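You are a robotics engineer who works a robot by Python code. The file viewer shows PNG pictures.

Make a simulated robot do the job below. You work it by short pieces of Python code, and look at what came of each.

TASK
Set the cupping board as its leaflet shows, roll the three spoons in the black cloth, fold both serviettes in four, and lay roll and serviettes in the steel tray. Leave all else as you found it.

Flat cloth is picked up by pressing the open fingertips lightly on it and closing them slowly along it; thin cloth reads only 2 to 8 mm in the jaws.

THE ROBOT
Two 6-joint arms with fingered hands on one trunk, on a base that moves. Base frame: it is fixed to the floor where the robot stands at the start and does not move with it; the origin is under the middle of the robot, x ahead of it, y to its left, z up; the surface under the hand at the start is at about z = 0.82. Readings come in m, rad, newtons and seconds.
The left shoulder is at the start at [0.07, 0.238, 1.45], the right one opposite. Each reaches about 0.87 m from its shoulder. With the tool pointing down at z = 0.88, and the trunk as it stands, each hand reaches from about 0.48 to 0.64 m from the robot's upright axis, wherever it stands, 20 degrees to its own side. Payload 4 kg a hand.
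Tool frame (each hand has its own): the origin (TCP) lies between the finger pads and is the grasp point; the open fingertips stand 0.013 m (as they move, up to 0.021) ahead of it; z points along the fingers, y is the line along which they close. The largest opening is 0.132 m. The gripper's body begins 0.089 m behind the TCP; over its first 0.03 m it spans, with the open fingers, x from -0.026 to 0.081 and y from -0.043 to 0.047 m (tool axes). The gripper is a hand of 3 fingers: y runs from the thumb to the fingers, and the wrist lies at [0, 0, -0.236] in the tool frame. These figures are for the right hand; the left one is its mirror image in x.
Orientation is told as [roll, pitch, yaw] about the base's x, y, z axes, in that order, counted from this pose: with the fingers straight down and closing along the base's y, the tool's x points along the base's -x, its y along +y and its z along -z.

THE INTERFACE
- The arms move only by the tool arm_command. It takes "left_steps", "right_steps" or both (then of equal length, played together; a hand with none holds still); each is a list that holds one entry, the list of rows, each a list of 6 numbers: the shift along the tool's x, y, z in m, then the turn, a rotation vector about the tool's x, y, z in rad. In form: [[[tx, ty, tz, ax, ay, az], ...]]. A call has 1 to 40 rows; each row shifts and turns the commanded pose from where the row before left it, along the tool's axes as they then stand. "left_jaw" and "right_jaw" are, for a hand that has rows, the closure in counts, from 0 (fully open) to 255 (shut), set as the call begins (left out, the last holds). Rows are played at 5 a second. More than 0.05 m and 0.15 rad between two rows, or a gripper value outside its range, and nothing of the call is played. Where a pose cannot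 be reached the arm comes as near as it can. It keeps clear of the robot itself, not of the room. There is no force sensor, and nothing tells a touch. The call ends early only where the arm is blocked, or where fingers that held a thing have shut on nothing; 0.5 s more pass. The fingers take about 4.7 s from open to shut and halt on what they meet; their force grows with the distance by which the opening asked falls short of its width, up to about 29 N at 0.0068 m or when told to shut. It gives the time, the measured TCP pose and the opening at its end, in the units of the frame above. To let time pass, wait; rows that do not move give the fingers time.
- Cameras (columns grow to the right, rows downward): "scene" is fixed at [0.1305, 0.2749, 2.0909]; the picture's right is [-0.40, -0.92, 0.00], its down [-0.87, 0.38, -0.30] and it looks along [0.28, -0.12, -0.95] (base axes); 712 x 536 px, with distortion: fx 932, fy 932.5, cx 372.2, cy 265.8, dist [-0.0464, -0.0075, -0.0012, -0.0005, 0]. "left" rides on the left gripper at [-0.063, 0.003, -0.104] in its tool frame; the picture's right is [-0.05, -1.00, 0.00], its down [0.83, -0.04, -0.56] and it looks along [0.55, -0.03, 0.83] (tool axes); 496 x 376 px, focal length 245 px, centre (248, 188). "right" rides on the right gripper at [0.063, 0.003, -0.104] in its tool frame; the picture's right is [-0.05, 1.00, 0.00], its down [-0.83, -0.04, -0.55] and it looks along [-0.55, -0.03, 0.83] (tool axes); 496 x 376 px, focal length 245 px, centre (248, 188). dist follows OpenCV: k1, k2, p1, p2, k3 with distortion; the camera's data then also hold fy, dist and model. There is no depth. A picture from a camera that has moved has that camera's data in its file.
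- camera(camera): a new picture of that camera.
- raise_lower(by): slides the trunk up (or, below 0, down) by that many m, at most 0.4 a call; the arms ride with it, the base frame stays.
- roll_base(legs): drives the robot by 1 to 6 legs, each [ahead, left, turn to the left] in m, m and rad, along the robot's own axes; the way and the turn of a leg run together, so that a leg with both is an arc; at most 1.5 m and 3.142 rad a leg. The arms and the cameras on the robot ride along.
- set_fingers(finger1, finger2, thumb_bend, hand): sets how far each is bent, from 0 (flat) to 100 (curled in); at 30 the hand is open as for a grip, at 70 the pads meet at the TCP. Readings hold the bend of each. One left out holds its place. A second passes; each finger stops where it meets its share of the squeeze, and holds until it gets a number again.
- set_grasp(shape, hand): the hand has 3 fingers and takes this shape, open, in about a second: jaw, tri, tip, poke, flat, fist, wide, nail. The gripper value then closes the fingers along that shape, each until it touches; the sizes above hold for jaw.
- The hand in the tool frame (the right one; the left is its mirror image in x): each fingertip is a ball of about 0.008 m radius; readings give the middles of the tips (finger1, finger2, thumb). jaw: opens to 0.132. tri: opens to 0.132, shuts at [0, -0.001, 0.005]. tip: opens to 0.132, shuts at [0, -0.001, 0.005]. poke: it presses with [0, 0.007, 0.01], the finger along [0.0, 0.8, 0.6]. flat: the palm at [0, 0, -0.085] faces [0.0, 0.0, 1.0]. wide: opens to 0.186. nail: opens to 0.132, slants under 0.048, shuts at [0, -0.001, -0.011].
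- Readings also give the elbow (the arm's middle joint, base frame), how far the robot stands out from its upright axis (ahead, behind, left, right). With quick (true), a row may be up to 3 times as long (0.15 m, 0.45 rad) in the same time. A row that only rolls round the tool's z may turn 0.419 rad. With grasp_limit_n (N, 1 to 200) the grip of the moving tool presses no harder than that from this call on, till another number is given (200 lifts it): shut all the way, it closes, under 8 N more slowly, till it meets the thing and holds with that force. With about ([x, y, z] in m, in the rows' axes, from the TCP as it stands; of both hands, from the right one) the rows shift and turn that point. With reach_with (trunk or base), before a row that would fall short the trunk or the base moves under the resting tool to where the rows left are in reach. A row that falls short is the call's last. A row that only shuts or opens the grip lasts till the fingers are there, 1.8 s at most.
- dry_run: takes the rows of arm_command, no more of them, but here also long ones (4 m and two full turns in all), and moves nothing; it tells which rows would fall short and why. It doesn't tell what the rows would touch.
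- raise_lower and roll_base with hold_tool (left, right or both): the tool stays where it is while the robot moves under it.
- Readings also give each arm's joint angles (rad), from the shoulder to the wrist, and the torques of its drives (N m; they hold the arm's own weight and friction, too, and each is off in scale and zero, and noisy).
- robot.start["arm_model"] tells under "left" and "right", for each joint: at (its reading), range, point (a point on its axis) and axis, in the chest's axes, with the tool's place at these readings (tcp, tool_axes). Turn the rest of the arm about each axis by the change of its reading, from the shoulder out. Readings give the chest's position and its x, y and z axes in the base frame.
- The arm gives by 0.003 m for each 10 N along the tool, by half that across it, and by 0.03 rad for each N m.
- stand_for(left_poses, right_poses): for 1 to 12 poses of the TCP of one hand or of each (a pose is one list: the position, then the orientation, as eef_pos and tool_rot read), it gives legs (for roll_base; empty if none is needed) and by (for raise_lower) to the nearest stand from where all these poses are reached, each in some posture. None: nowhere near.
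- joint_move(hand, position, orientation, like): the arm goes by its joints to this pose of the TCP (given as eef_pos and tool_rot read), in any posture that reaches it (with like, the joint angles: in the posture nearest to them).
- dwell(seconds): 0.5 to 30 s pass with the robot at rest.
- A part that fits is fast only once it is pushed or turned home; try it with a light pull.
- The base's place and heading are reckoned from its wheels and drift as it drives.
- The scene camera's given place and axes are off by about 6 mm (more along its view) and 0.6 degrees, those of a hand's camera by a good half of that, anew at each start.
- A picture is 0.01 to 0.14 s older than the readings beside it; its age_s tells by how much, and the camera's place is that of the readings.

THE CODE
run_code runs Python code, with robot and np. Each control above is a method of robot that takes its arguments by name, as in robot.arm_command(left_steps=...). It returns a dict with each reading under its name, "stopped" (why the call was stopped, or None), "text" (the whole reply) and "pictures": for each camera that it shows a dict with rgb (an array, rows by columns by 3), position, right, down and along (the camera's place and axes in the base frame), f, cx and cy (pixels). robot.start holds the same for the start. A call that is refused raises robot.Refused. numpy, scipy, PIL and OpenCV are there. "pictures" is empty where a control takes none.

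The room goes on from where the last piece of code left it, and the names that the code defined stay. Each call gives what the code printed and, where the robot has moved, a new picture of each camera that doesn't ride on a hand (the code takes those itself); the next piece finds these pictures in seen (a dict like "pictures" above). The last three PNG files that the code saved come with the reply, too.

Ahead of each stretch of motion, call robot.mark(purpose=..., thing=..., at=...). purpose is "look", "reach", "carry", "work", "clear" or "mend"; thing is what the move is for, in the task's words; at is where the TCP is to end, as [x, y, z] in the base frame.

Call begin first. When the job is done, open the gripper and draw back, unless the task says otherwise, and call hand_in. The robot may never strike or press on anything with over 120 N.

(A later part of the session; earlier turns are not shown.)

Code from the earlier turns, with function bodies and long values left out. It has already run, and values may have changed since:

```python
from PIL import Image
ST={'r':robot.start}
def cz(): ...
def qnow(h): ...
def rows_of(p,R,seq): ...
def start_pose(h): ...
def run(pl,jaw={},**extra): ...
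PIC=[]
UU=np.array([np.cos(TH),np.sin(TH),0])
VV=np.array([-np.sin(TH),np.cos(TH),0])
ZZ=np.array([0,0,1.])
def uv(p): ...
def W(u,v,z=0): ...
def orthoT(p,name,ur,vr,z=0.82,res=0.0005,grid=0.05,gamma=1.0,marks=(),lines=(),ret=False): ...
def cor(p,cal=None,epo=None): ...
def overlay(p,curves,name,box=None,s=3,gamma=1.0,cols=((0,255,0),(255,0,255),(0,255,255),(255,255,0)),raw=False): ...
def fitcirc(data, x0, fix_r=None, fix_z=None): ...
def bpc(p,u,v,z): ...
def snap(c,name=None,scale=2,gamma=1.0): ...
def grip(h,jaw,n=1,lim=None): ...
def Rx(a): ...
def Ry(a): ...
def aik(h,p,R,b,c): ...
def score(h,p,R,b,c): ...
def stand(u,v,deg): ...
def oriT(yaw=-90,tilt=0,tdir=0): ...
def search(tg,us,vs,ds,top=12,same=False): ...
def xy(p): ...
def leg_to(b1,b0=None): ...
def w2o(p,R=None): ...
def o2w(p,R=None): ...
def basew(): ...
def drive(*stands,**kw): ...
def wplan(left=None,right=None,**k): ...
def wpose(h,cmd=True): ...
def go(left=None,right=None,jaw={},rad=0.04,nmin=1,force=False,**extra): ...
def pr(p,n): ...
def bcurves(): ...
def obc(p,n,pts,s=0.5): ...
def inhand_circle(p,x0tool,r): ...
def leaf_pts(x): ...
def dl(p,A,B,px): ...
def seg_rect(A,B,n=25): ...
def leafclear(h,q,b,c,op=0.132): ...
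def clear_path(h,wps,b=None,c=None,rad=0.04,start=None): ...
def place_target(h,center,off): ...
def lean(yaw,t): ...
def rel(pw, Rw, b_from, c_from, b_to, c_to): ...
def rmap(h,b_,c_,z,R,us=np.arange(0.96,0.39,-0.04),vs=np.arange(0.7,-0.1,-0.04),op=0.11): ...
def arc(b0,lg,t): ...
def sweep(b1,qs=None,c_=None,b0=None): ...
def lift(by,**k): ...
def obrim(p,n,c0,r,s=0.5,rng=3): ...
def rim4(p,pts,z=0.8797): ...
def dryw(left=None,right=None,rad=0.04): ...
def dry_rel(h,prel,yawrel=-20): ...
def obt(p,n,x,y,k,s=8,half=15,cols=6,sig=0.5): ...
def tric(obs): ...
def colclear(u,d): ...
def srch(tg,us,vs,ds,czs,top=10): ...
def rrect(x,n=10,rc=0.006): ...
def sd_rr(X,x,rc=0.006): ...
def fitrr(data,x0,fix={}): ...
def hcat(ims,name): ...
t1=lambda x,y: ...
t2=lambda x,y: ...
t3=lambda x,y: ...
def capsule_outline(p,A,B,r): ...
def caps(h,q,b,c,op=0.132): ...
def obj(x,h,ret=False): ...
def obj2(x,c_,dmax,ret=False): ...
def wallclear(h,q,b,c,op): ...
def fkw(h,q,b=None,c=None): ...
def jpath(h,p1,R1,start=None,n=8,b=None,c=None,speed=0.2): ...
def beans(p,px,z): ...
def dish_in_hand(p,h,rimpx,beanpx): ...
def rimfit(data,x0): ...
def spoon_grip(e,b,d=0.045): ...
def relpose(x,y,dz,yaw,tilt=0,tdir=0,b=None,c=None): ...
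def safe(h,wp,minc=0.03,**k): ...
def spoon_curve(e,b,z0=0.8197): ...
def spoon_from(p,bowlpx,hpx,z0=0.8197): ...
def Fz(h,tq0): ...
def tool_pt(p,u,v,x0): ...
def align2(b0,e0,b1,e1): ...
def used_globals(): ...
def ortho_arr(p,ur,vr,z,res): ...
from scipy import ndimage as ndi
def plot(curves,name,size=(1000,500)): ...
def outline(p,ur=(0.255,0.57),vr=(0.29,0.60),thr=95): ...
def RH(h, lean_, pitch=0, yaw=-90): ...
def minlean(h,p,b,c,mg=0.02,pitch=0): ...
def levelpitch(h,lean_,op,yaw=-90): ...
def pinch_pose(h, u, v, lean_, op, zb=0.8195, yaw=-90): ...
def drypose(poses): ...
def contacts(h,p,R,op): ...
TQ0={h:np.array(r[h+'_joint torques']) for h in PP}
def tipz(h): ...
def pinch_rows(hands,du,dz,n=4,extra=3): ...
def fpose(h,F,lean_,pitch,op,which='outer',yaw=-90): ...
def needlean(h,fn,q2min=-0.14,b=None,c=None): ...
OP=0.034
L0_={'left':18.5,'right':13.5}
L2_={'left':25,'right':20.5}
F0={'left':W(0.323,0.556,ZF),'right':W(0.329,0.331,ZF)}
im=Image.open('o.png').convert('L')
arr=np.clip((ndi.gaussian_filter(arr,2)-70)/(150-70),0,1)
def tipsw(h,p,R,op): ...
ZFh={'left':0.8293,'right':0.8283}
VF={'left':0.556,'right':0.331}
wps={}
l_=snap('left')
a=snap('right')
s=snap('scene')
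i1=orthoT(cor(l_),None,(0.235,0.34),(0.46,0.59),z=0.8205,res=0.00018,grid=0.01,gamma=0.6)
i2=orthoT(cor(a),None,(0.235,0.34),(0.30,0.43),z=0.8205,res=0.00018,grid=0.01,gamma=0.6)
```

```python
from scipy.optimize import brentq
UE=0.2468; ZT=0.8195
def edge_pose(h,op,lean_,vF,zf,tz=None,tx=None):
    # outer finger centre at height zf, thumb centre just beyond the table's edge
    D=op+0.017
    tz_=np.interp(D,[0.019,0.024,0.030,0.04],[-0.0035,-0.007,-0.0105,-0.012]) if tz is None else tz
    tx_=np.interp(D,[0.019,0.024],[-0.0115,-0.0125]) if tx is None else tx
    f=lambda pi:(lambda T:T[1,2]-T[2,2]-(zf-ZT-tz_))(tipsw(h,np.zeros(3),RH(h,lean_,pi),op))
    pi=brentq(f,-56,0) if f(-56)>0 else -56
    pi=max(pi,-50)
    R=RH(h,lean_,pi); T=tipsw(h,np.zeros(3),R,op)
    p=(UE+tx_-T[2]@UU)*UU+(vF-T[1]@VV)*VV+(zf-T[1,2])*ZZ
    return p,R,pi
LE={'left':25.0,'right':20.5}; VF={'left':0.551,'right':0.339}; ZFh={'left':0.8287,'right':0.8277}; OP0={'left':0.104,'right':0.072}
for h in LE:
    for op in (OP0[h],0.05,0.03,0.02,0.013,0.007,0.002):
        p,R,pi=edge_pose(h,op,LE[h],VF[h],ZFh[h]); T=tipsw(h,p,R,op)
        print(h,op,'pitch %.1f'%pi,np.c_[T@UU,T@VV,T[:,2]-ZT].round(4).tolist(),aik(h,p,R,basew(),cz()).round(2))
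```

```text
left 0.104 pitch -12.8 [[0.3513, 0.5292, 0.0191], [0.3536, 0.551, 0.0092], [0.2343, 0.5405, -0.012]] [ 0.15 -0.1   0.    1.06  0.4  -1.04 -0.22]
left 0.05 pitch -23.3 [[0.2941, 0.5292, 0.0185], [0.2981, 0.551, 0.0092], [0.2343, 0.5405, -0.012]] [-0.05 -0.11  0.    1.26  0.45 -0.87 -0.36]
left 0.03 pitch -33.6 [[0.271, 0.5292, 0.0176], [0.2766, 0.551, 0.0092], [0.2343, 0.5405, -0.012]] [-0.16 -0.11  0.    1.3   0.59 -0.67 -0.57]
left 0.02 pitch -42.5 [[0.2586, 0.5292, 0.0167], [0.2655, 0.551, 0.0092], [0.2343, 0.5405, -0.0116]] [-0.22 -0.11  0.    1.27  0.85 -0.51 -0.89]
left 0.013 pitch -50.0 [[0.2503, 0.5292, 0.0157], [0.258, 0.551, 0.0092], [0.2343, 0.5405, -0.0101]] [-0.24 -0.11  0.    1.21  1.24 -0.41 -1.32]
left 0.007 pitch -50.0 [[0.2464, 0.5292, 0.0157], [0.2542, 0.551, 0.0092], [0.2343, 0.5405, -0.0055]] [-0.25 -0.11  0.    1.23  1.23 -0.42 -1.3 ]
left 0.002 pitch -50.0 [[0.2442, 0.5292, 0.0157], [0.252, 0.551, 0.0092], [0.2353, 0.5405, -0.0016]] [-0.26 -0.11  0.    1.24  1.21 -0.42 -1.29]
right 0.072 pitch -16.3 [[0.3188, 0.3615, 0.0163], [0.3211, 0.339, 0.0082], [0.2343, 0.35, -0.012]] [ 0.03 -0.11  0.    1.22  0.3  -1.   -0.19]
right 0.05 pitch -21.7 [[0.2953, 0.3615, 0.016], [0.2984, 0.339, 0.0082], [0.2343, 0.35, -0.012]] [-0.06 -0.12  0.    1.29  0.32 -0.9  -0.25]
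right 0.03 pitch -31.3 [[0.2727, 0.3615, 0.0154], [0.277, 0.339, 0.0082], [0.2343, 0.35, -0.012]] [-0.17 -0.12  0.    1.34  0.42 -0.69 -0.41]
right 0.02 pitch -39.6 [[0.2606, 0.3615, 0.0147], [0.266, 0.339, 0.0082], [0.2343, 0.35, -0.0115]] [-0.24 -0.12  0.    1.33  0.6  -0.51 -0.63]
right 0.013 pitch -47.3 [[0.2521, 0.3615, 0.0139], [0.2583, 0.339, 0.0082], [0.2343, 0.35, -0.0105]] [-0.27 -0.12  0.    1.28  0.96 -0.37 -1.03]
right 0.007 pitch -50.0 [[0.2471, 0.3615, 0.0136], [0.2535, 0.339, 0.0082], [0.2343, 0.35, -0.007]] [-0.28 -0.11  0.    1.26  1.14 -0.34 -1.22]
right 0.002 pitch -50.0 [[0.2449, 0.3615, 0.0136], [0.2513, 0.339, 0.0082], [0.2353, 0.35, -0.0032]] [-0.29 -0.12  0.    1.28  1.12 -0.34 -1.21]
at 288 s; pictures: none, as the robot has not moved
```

```python
def cnt(op): return int(round(255*(1-op/0.132)))
robot.mark(purpose='mend',thing='black cloth',at=edge_pose('right',OP0['right'],LE['right'],VF['right'],ZFh['right'])[0].tolist())
pl={}; N=14
for h in LE:
    p0_,Rr0=wpose(h); op0=ST['r'][h+'_opening']; seq=[]
    Tn=tipsw(h,p0_,Rr0,op0); pi0=-25; pi1=edge_pose(h,OP0[h],LE[h],VF[h],ZFh[h])[2]
    for k in range(1,N+1):
        op=min(OP0[h],op0+0.0056*k); t=min(1,k/(N-2)); t=t*t*(3-2*t)
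        R=RH(h,LE[h],pi0+(pi1-pi0)*t); T=tipsw(h,np.zeros(3),R,op)
        ut=Tn[2]@UU+(UE-0.0165-Tn[2]@UU)*t; vf=Tn[1]@VV+(VF[h]-Tn[1]@VV)*t; zf=ZFh[h]+0.013*min(1,k/2)
        seq.append(((ut-T[2]@UU)*UU+(vf-T[1]@VV)*VV+(zf-T[1,2])*ZZ,R))
    p,R,_=edge_pose(h,OP0[h],LE[h],VF[h],ZFh[h])
    seq+= [(p+0.008*ZZ-0.001*UU,R),(p+0.004*ZZ,R),(p+0.0015*ZZ,R),(p,R)]
    pl[h]=[w2o(*k) for k in seq]
    print(h,[round(float(aik(h,*k,basew(),cz())[1]),2) for k in seq])
print(robot.dry_run(**{h+'_steps':[rows_of(*start_pose(h),pl[h])] for h in pl})['text'][:200])
r=run(pl,{h:cnt(OP0[h]) for h in pl})
for h in F0: print(h,tipz(h))
l_=snap('left'); a=snap('right'); s=snap('scene')
hcat([overlay(k,[],None,s=1.5,gamma=0.6) for k in (l_,a)],'a.png')
```

```text
left [-0.11, -0.11, -0.11, -0.11, -0.11, -0.11, -0.11, -0.11, -0.11, -0.11, -0.1, -0.1, -0.1, -0.1, -0.1, -0.1, -0.1, -0.1]
right [-0.11, -0.11, -0.11, -0.11, -0.11, -0.11, -0.11, -0.11, -0.11, -0.11, -0.12, -0.12, -0.12, -0.12, -0.11, -0.11, -0.11, -0.11]
every row is in reach
left fingertips at the last pose, as now bent (base frame): [[0.407, 0.477, 0.831], [0.411, 0.499, 0.821], [0.36, 0.497, 0.816]]
right fingertips at the last pose, as now bent (b
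  left at [0.3845 0.4954 0.8251] err mm [ 0.3 -0.3  0.4] deg 0.26 open 0.1023 bend [39.0, 38.0, 39.0] cz 1.4795
  right at [0.3357 0.3076 0.825 ] err mm [0.3 0.1 1.1] deg 0.50 open 0.0713 bend [49.0, 48.0, 48.0] cz 1.4795
left [[0.3502, 0.5288, 0.831], [0.3533, 0.5505, 0.8206], [0.2343, 0.5405, 0.8003]]
right [[0.3177, 0.3617, 0.8287], [0.321, 0.3393, 0.8217], [0.2345, 0.3506, 0.8004]]
pic left 125
pic right 126
pic scene 127
at 293 s; pictures: scene, a.png
```

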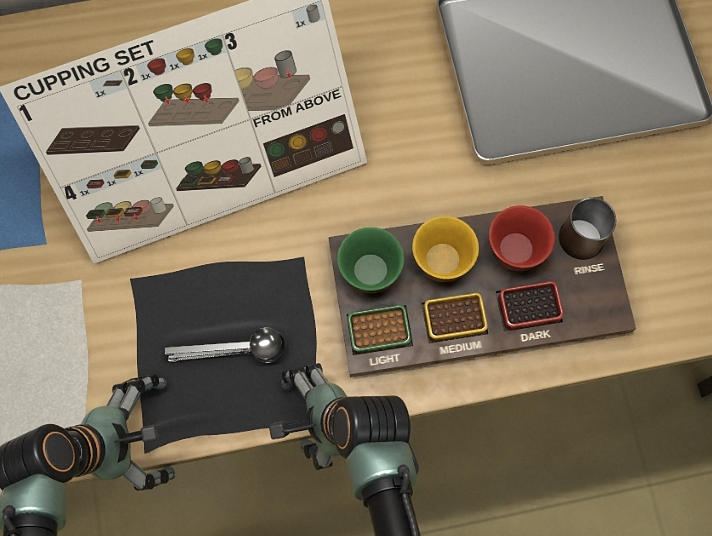

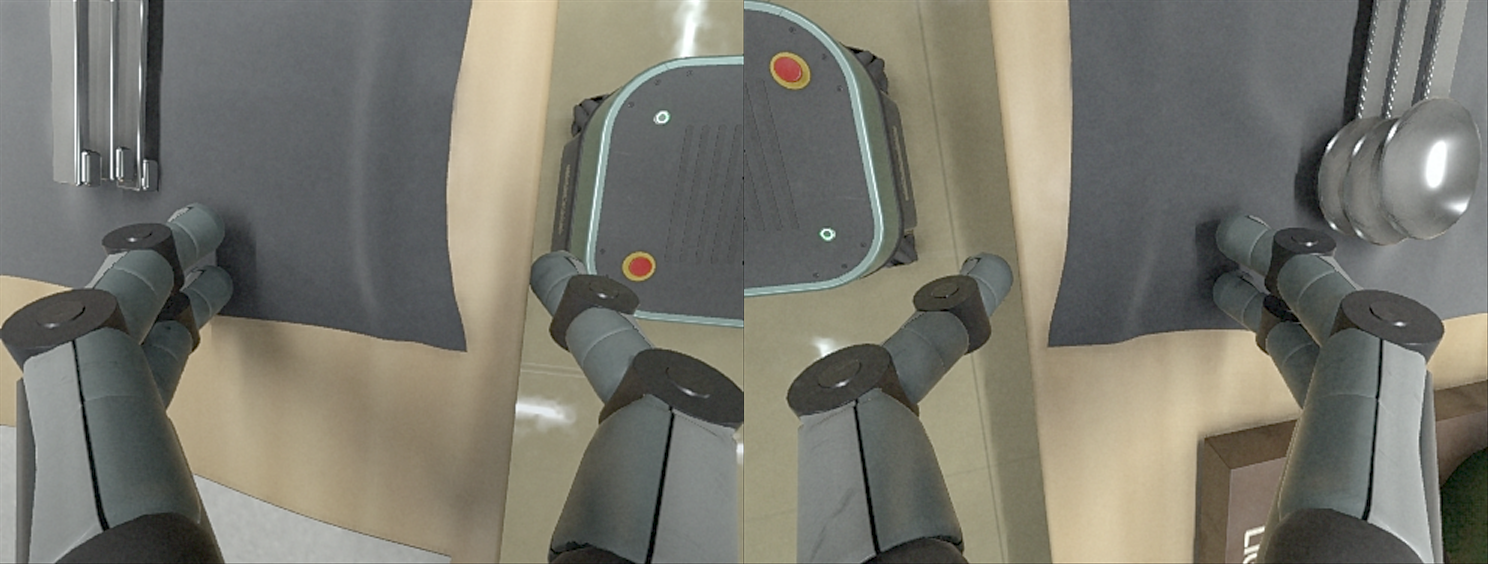

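```python
def close_edge(targets,tail=1):
    pl={}; n=max(int(np.ceil((ST['r'][h+'_opening']-targets[h])/0.0056)) for h in targets)+tail
    for h in targets:
        op0=ST['r'][h+'_opening']
        pl[h]=[w2o(*edge_pose(h,max(targets[h],op0-0.0056*k),LE[h],VF[h],ZFh[h])[:2]) for k in range(1,n+1)]
    t=robot.dry_run(**{h+'_steps':[rows_of(*start_pose(h),pl[h])] for h in pl})['text']; assert 'short' not in t,t
    return pl
ZFh={'left':0.8275,'right':0.8272}
robot.mark(purpose='work',thing='black cloth',at=edge_pose('left',0.002,LE['left'],VF['left'],ZFh['left'])[0].tolist())
r=run(close_edge({'left':0.070}),{'left':cnt(0.070)})
print(tipz('left'))
l0=l_; l_=snap('left'); s=snap('scene')
i1=orthoT(cor(l0),None,(0.225,0.40),(0.47,0.60),z=0.8205,res=0.0002,grid=0.01,gamma=0.6)
i2=orthoT(cor(l_),None,(0.225,0.40),(0.47,0.60),z=0.8205,res=0.0002,grid=0.01,gamma=0.6)
hcat([i1,i2],'o.png')
```

```text
left at [0.3636 0.4979 0.8277] err mm [-3.2 -0.8  3.6] deg 0.81 open 0.0495 bend [64.0, 54.0, 53.0] cz 1.4796
[[0.2908, 0.5291, 0.8275], [0.3091, 0.5501, 0.8219], [0.2381, 0.5392, 0.8049]]
pic left 128
pic scene 129
at 295 s; pictures: scene, o.png
```

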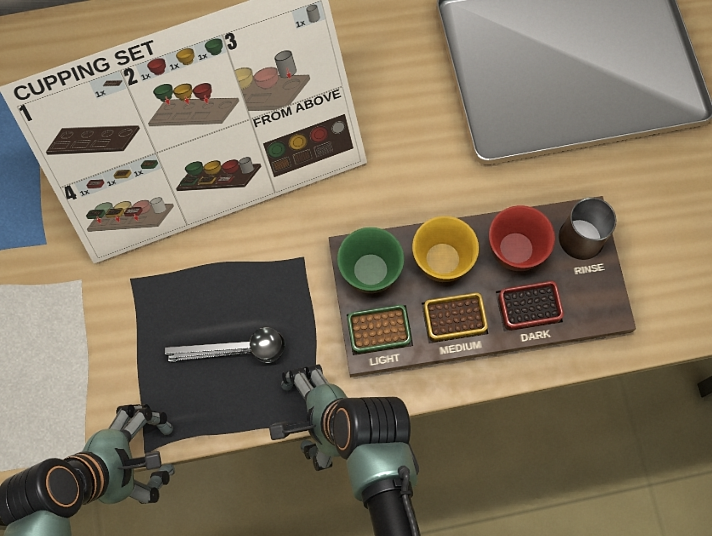

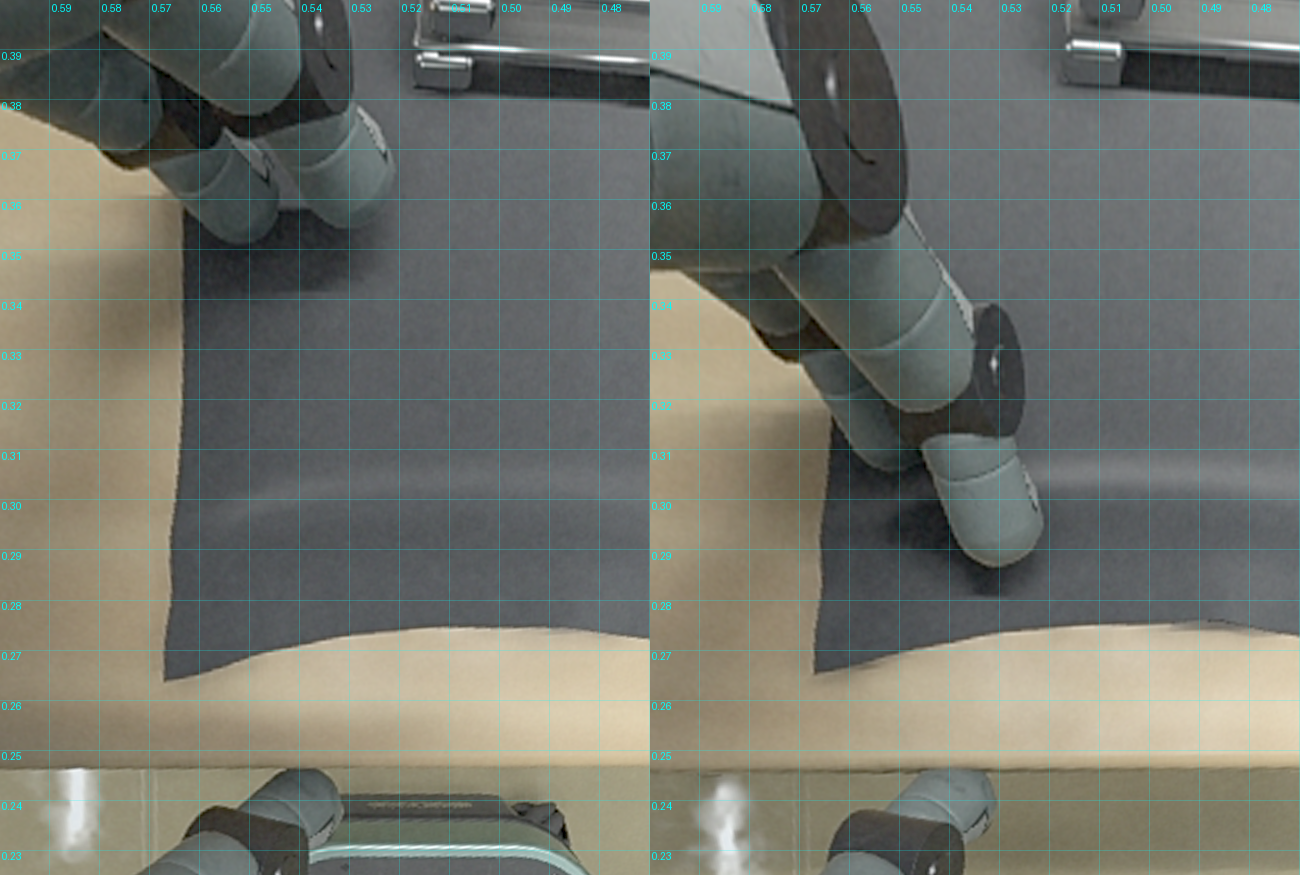

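```python
pl_,Rl_=wpose('left'); pr_,Rr_=wpose('right')
robot.mark(purpose='mend',thing='black cloth',at=(pr_-0.02*UU).tolist())
r=go(left=[(pl_+0.012*ZZ-0.006*UU,Rl_,0.03)],right=[(pr_-0.02*UU,Rr_,0.02)],jaw={'left':cnt(0.075)})
for h in F0: print(h,tipz(h))
a0=a; a=snap('right'); l_=snap('left'); s=snap('scene')
i1=orthoT(cor(a0),None,(0.225,0.40),(0.30,0.43),z=0.8205,res=0.0002,grid=0.01,gamma=0.6)
i2=orthoT(cor(a),None,(0.225,0.40),(0.30,0.43),z=0.8205,res=0.0002,grid=0.01,gamma=0.6)
hcat([i1,i2],'o.png')
```

```text
left at [0.3609 0.4984 0.837 ] err mm [ 0.  -1.3  0.9] deg 0.20 open 0.0744 bend [47.0, 47.0, 48.0] cz 1.4795
  right at [0.3158 0.3101 0.8246] err mm [ 0.1 -0.7  0.7] deg 0.55 open 0.0715 bend [49.0, 48.0, 48.0] cz 1.4795
left [[0.3117, 0.528, 0.8429], [0.3164, 0.5492, 0.8336], [0.2261, 0.5389, 0.8114]]
right [[0.2976, 0.3608, 0.8284], [0.3021, 0.3383, 0.8211], [0.2145, 0.3498, 0.8]]
pic right 130
pic left 131
pic scene 132
at 297 s; pictures: scene, o.png
```

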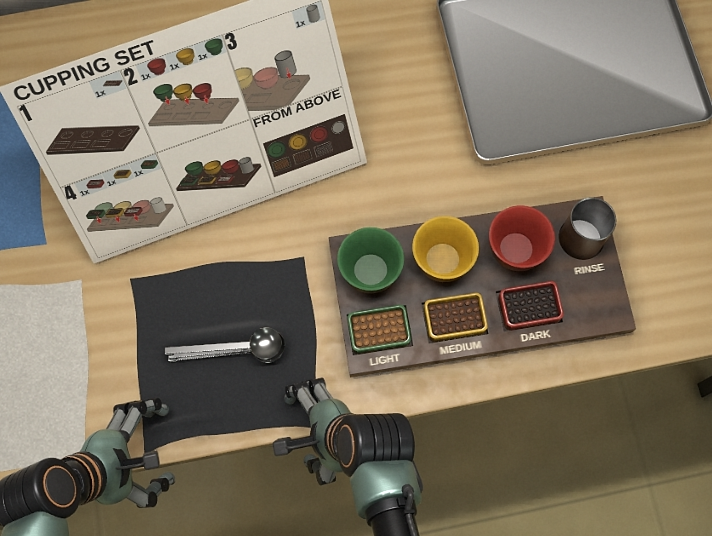

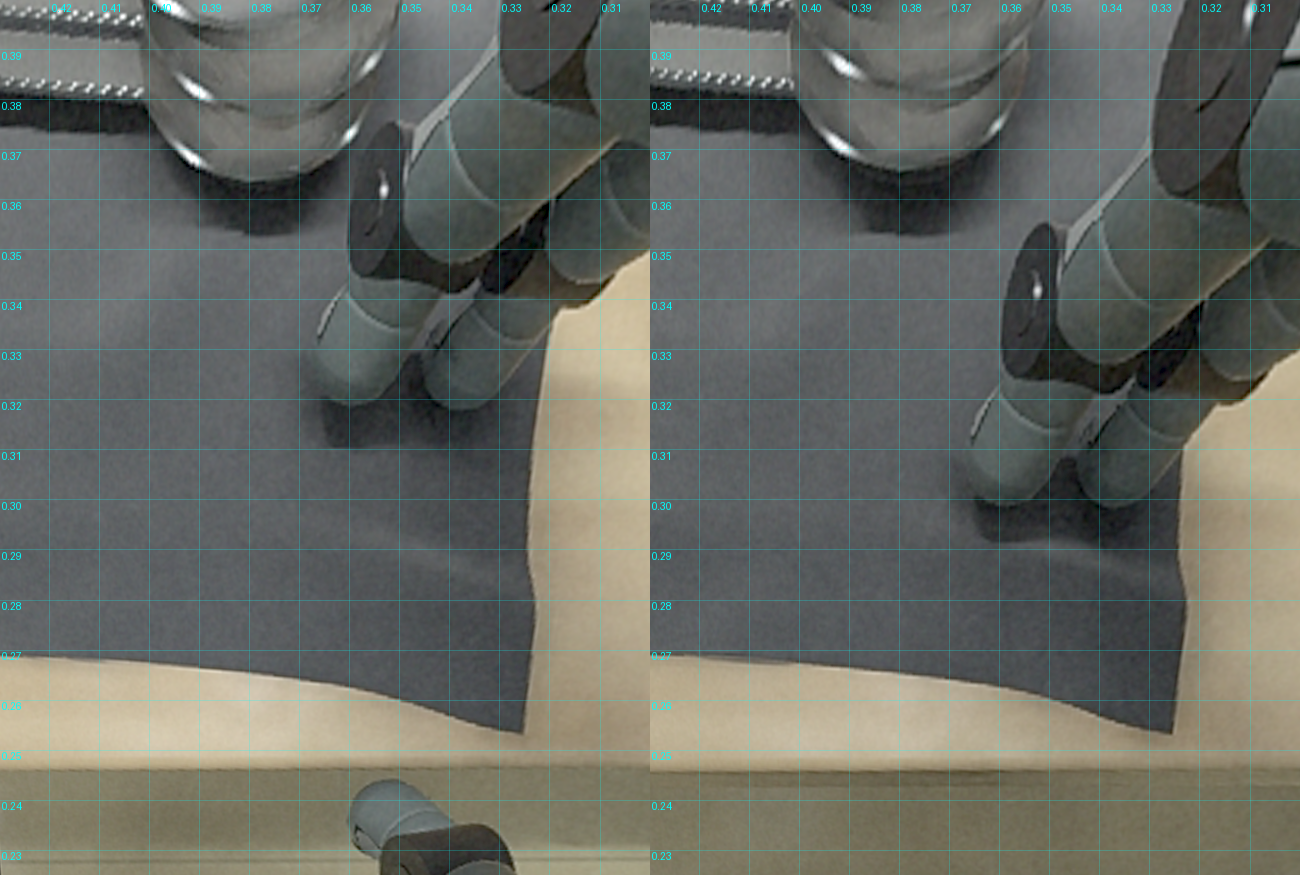

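```python
for h in F0: print(h,'free at pitch -6:',TQ0[h],'now',ST['r'][h+'_joint torques'],qnow(h).round(2))
hcat([overlay(k,[],None,box=(300,130,390,230),s=8,gamma=0.45) for k in (a,)]+[overlay(k,[],None,box=(250,130,340,230),s=8,gamma=0.45) for k in (PIC[123],)],'a.png')
hcat([overlay(k,[],None,box=(160,130,250,230),s=8,gamma=0.45) for k in (PIC[122],)]+[overlay(k,[],None,box=(110,130,200,230),s=8,gamma=0.45) for k in (PIC[128],)],'l.png')
overlay(s,[],'s.png',box=(270,370,340,420),s=14,gamma=0.6)
```

```text
left free at pitch -6: [13.54 -4.5  -0.3   6.01  0.06  0.25  0.17] now [9.89, -3.49, -0.37, 5.56, 0.31, 0.38, 0.11] [ 0.   -0.11  0.    1.28  0.39 -1.02 -0.24]
right free at pitch -6: [10.67 -3.66  0.15  5.79  0.21  0.02 -0.03] now [5.81, -2.76, -0.02, 3.9, 0.12, -0.25, 0.02] [-0.04 -0.12  0.    1.3   0.3  -1.   -0.2 ]
at 297 s; pictures: a.png, l.png, s.png
```

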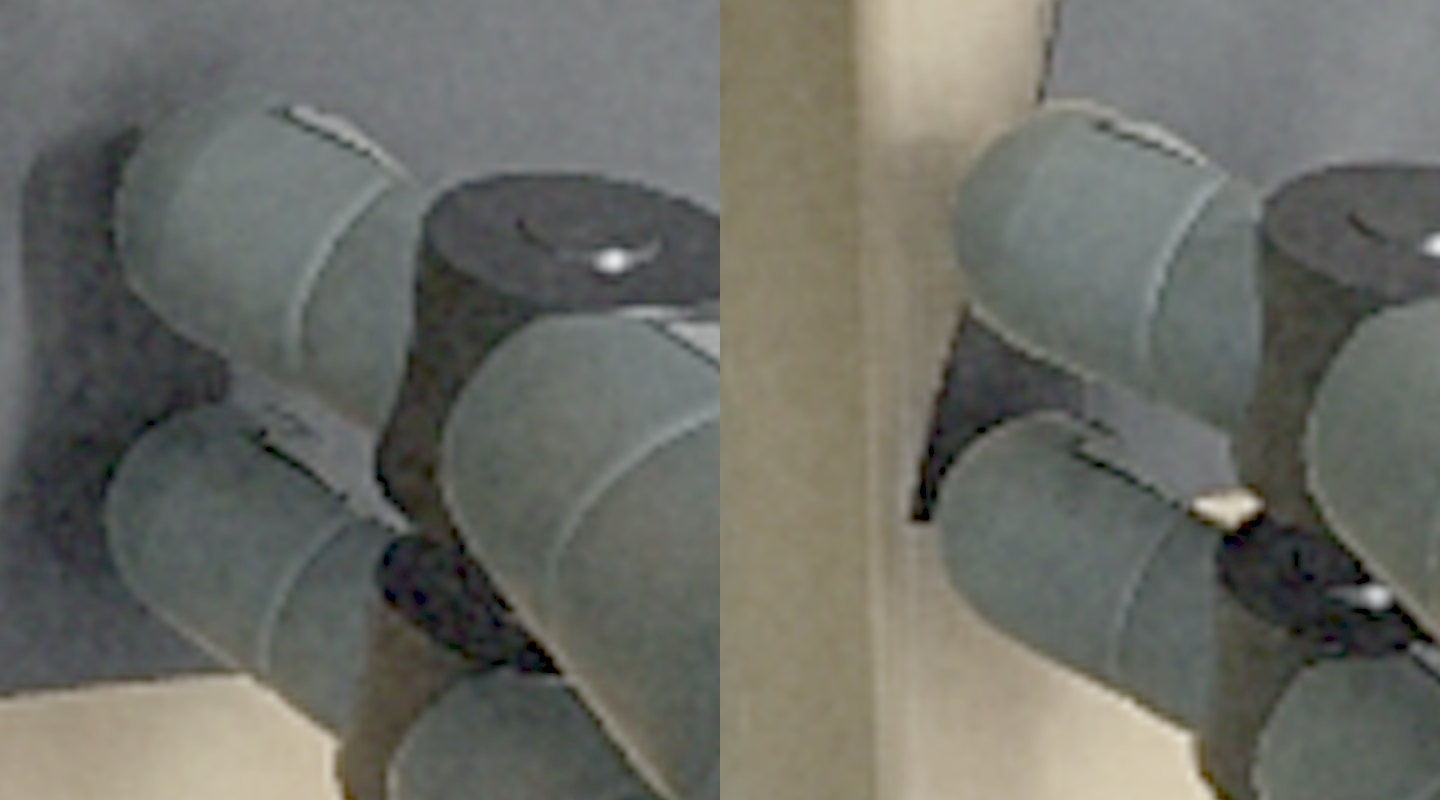

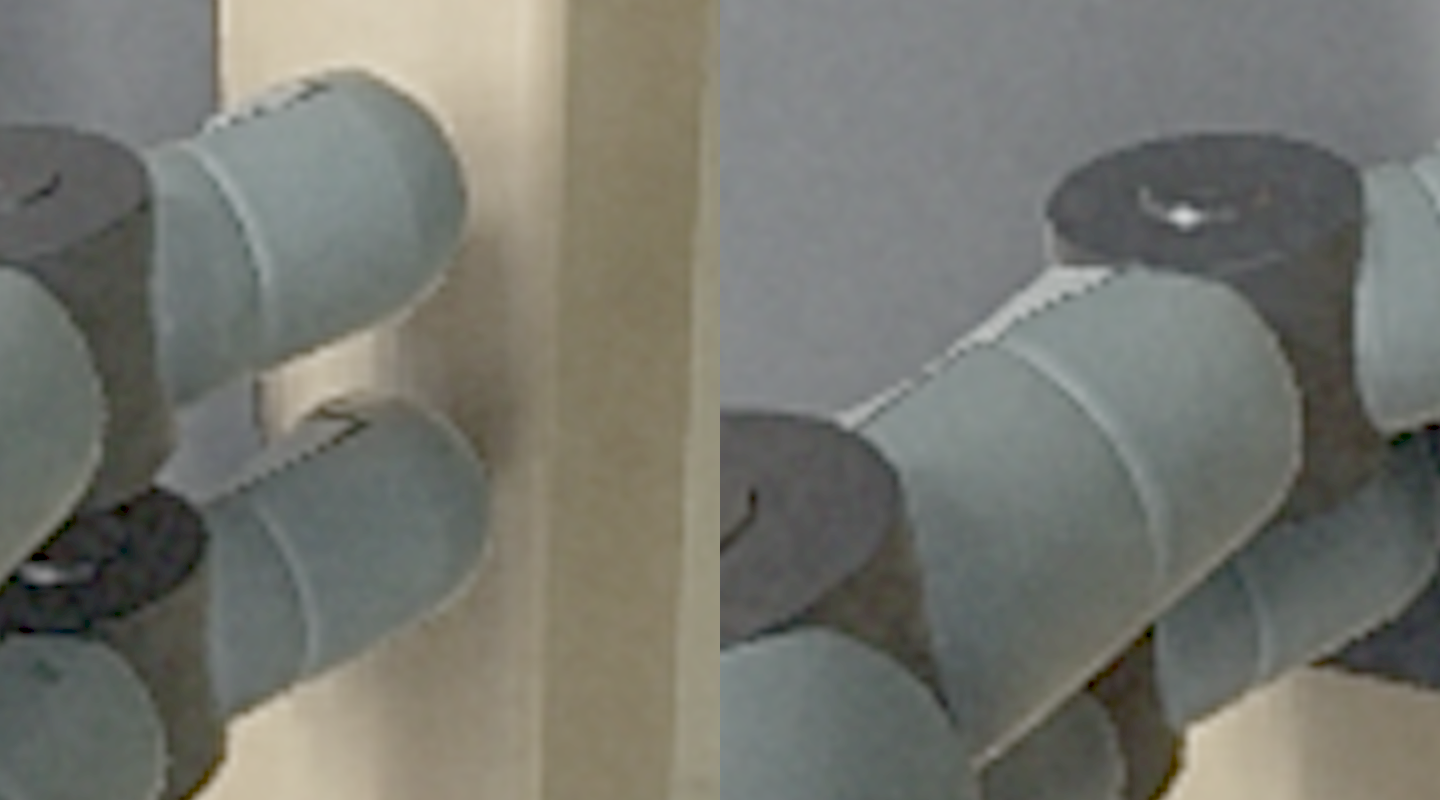

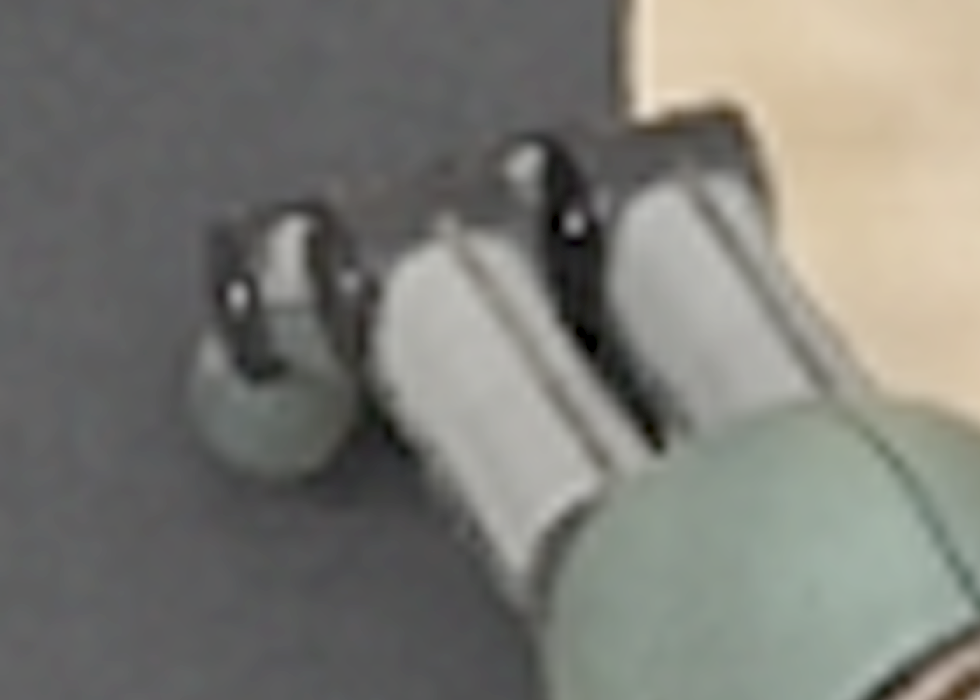

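```python
OP=0.034; ZFh={'left':0.8293,'right':0.8283}; VF={'left':0.555,'right':0.335}; UF={'left':0.301,'right':0.292}; LD={'left':20.5,'right':16.0}
wps={}
for h in VF:
    p,R=wpose(h); up=0.010 if h=='right' else 0.003
    wps[h]=[(p+up*ZZ,R,0.04),(*fpose(h,W(UF[h]+0.004,VF[h],ZFh[h]+0.014),LD[h],0,OP),0.04)]
r=go(left=wps['left'],right=wps['right'],jaw={'left':cnt(OP),'right':cnt(OP)},nmin=9,rad=0.004)
wps={h:[(*fpose(h,W(UF[h],VF[h],ZFh[h]+0.003),LD[h],0,OP),0.03),(*fpose(h,W(UF[h],VF[h],ZFh[h]),LD[h],0,OP),0.012),(*fpose(h,W(UF[h]-0.018,VF[h],ZFh[h]),LD[h]+0.5,0,OP),0.025)] for h in VF}
r=go(left=wps['left'],right=wps['right'],rad=0.0005)
for h in F0: print(h,tipz(h),ST['r'][h+'_joint torques'])
a=snap('right'); l_=snap('left'); s=snap('scene')
def edgeview(name='o.png',ur=(0.205,0.38)):
    i1=orthoT(cor(l_),None,ur,(0.46,0.60),z=0.8205,res=0.0002,grid=0.01,gamma=0.6)
    i2=orthoT(cor(a),None,ur,(0.29,0.43),z=0.8205,res=0.0002,grid=0.01,gamma=0.6)
    hcat([i1,i2],name)
edgeview()
```

```text
left at [0.3721 0.5003 0.853 ] err mm [ 0.1 -0.8  0.8] deg 0.19 open 0.0341 bend [60.0, 60.0, 60.0] cz 1.4794
  right at [0.3296 0.3056 0.8506] err mm [0.  0.5 0.2] deg 0.30 open 0.0348 bend [60.0, 60.0, 60.0] cz 1.4794
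  left at [0.3509 0.5038 0.8394] err mm [ 0.6 -1.1  1.1] deg 0.18 open 0.0345 bend [60.0, 59.0, 60.0] cz 1.4795
  right at [0.3088 0.3089 0.8382] err mm [0.9 0.2 1.7] deg 0.67 open 0.0348 bend [60.0, 59.0, 60.0] cz 1.4795
left [[0.2828, 0.5315, 0.8309], [0.2846, 0.5539, 0.822], [0.2329, 0.5433, 0.8274]] [11.07, -2.34, -0.24, 4.79, 0.08, -0.03, 0.13]
right [[0.2744, 0.359, 0.8289], [0.2762, 0.336, 0.8225], [0.224, 0.346, 0.8261]] [7.48, -2.71, 0.1, 3.7, 0.16, -0.36, 0.03]
pic right 133
pic left 134
pic scene 135
at 301 s; pictures: scene, o.png
```

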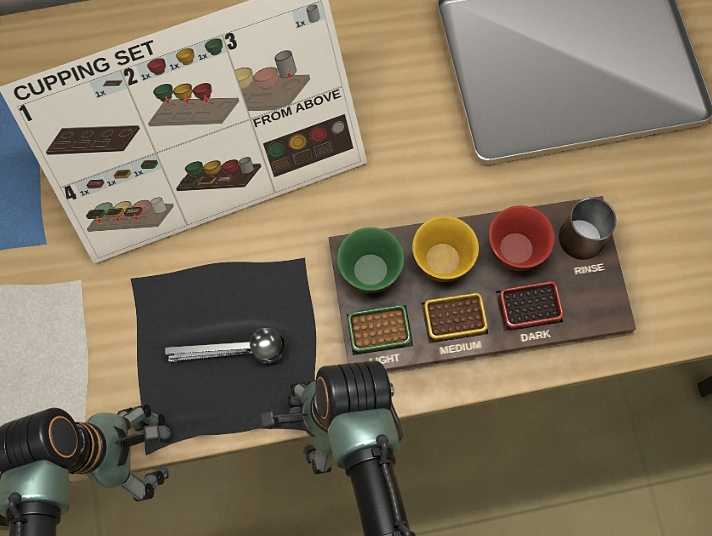

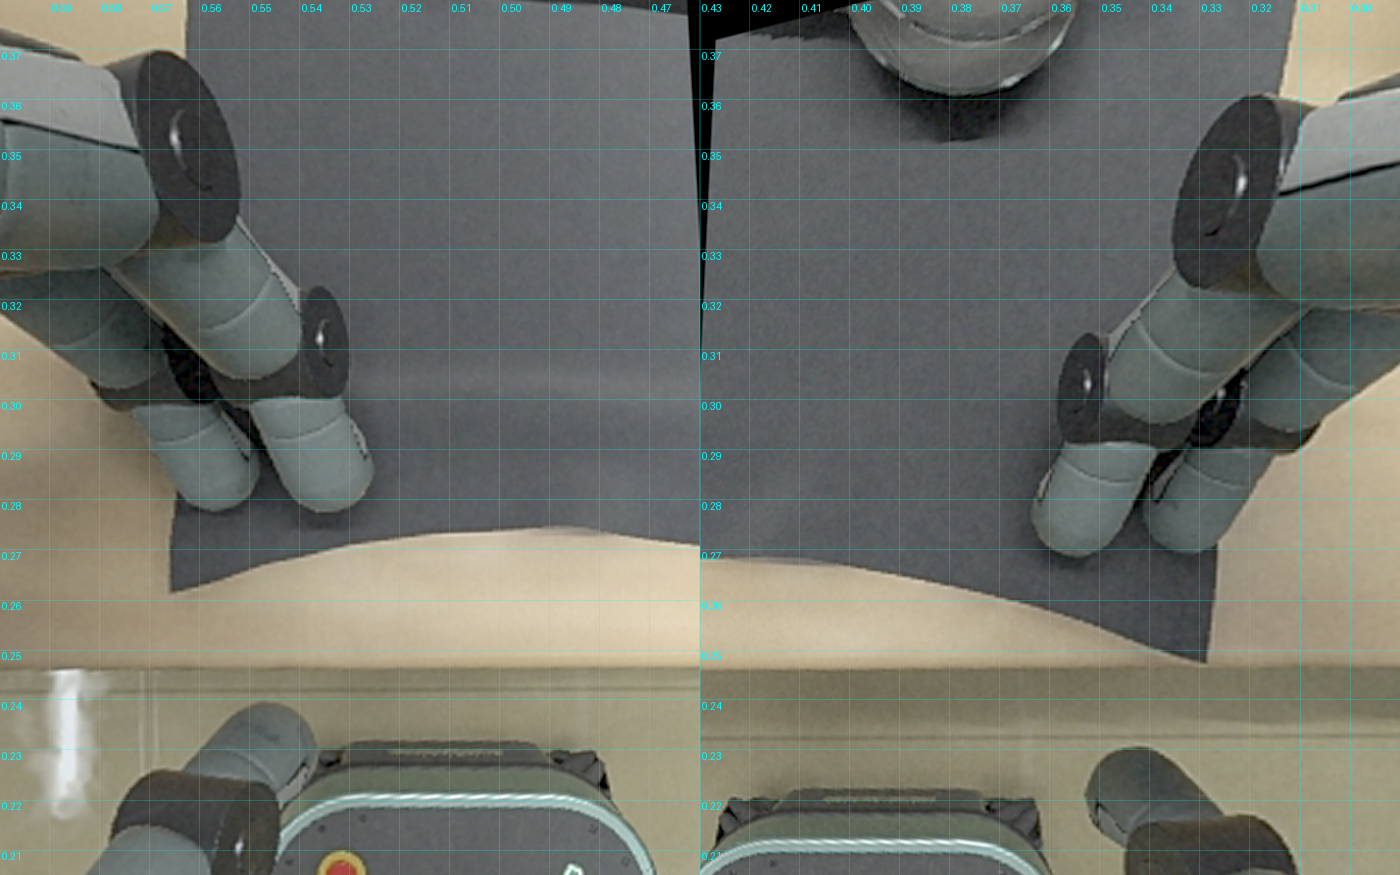

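```python
RTH=0.009
def flat_pose(h,op,lean_,uF,vF,zF,dth=-0.002,pmax=11,yaw=-90):
    # outer finger centre at (uF,vF), its underside at zF; thumb underside dth lower
    f=lambda pi:(lambda T:(T[2,2]-RTH)-(T[1,2]-0.008)-dth)(tipsw(h,np.zeros(3),RH(h,lean_,pi,yaw),op))
    pi=brentq(f,-40,20); pi=max(pi,-pmax); R=RH(h,lean_,pi,yaw); T=tipsw(h,np.zeros(3),R,op)
    return W(uF,vF,zF+0.008)-T[1],R
OP=0.052; LP={'left':19.5,'right':15.0}; UF={'left':0.331,'right':0.319}; VF={'left':0.553,'right':0.336}; ZB={'left':0.8213,'right':0.8208}
for h in VF:
    for op in (OP,0.03,0.015,0.003):
        p,R=flat_pose(h,op,LP[h],UF[h],VF[h],ZB[h]); T=tipsw(h,p,R,op); print(h,op,np.c_[T@UU,T@VV,T[:,2]].round(4).tolist(),aik(h,p,R,basew(),cz()).round(2))
robot.mark(purpose='mend',thing='black cloth',at=flat_pose('right',OP,LP['right'],UF['right'],VF['right'],ZB['right'])[0].tolist())
wps={}
for h in VF:
    p,R=wpose(h); p1,R1_=flat_pose(h,OP,LP[h],UF[h],VF[h],ZB[h])
    wps[h]=[(p+0.013*ZZ,R,0.04),(p1+0.014*ZZ,R1_,0.04),(p1+0.004*ZZ,R1_,0.03),(p1,R1_,0.012)]
r=go(left=wps['left'],right=wps['right'],jaw={'left':cnt(OP),'right':cnt(OP)},rad=0.004)
for h in F0: print(h,tipz(h),ST['r'][h+'_joint torques'])
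a=snap('right'); l_=snap('left'); s=snap('scene'); edgeview()
```

```text
left 0.052 [[0.3303, 0.5304, 0.8373], [0.331, 0.553, 0.8293], [0.2618, 0.542, 0.8283]] [ 0.24 -0.14  0.    1.02  0.22 -1.19 -0.07]
left 0.03 [[0.33, 0.5304, 0.8373], [0.331, 0.553, 0.8293], [0.2838, 0.542, 0.8283]] [ 0.25 -0.13  0.    1.01  0.23 -1.14 -0.08]
left 0.015 [[0.3296, 0.5304, 0.8372], [0.331, 0.553, 0.8293], [0.2987, 0.542, 0.8283]] [ 0.23 -0.14  0.    1.02  0.23 -1.09 -0.11]
left 0.003 [[0.3295, 0.5304, 0.8372], [0.331, 0.553, 0.8293], [0.3105, 0.542, 0.8302]] [ 0.24 -0.14  0.    1.01  0.23 -1.07 -0.11]
right 0.052 [[0.3186, 0.3592, 0.835], [0.319, 0.336, 0.8288], [0.2499, 0.3474, 0.8278]] [ 0.19 -0.14  0.    1.1   0.13 -1.22 -0.02]
right 0.03 [[0.3184, 0.3592, 0.835], [0.319, 0.336, 0.8288], [0.2719, 0.3474, 0.8278]] [ 0.2  -0.14  0.    1.08  0.13 -1.19 -0.03]
right 0.015 [[0.3181, 0.3592, 0.8349], [0.319, 0.336, 0.8288], [0.2868, 0.3474, 0.8278]] [ 0.19 -0.14  0.    1.09  0.13 -1.14 -0.05]
right 0.003 [[0.3178, 0.3592, 0.8349], [0.319, 0.336, 0.8288], [0.2986, 0.3474, 0.8288]] [ 0.18 -0.14  0.    1.1   0.13 -1.1  -0.06]
  left at [0.3882 0.4952 0.8382] err mm [ 0.4 -1.1  3. ] deg 0.25 open 0.051 bend [55.0, 54.0, 55.0] cz 1.4797
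  right at [0.3433 0.3041 0.8373] err mm [0.2 0.1 3. ] deg 0.07 open 0.0519 bend [54.0, 55.0, 54.0] cz 1.4797
left [[0.3302, 0.5294, 0.8323], [0.3317, 0.552, 0.8237], [0.2635, 0.541, 0.8251]] [10.87, -1.74, -0.23, 3.81, -0.31, 0.46, -0.02]
right [[0.3185, 0.3598, 0.8301], [0.3179, 0.3363, 0.8236], [0.25, 0.3471, 0.8229]] [8.91, -1.49, 0.04, 4.03, -0.13, 0.21, -0.04]
pic right 136
pic left 137
pic scene 138
at 303 s; pictures: scene, o.png
```

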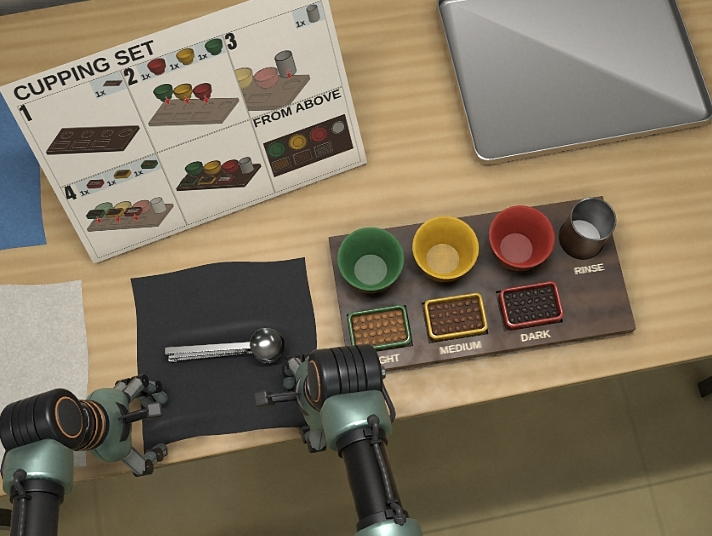

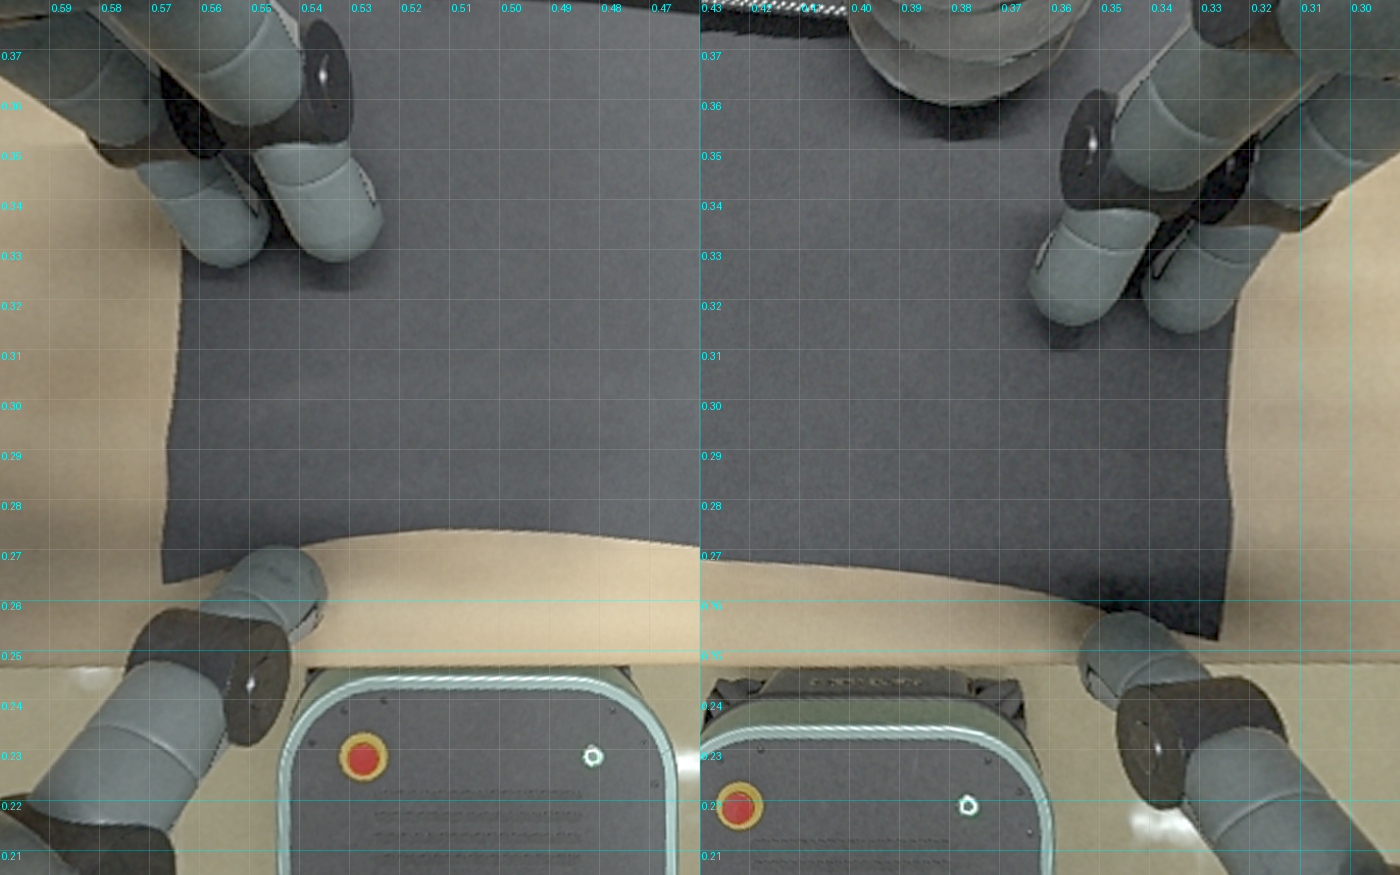

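```python
ZB={'left':0.8223,'right':0.8218}
def close_flat(target,hands,tail=1,lead=1):
    pl={}; n=max(int(np.ceil((ST['r'][h+'_opening']-target)/0.0056)) for h in hands)+tail
    for h in hands:
        op0=ST['r'][h+'_opening']
        pl[h]=[w2o(*flat_pose(h,max(target,op0-0.0056*(k+lead)),LP[h],UF[h],VF[h],ZB[h])) for k in range(1,n+1)]
    t=robot.dry_run(**{h+'_steps':[rows_of(*start_pose(h),pl[h])] for h in pl})['text']; assert 'short' not in t,t
    return pl
robot.mark(purpose='work',thing='black cloth',at=flat_pose('right',0.003,LP['right'],UF['right'],VF['right'],ZB['right'])[0].tolist())
r=run(close_flat(0.018,('left','right'),tail=0),{'left':cnt(0.018),'right':cnt(0.018)})
for h in F0: print(h,tipz(h))
a=snap('right'); l_=snap('left'); s=snap('scene')
hcat([overlay(k,[],None,box=(100,0,400,280),s=2.5,gamma=0.55) for k in (l_,a)],'a.png'); overlay(s,[],'s.png',box=(90,230,370,500),s=3.5,gamma=0.6)
```

```text
left at [0.4057 0.4918 0.8394] err mm [ 1.7 -1.7  3.3] deg 0.42 open 0.0183 bend [64.0, 64.0, 64.0] cz 1.4796
  right at [0.3612 0.3005 0.8377] err mm [ 1.8 -0.7  2.4] deg 0.22 open 0.0176 bend [64.0, 64.0, 65.0] cz 1.4796
left [[0.3317, 0.5293, 0.8343], [0.334, 0.5507, 0.825], [0.2979, 0.5408, 0.8246]]
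right [[0.3211, 0.359, 0.8293], [0.323, 0.3361, 0.8239], [0.2875, 0.3476, 0.8235]]
pic right 139
pic left 140
pic scene 141
at 305 s; pictures: scene, a.png, s.png
```

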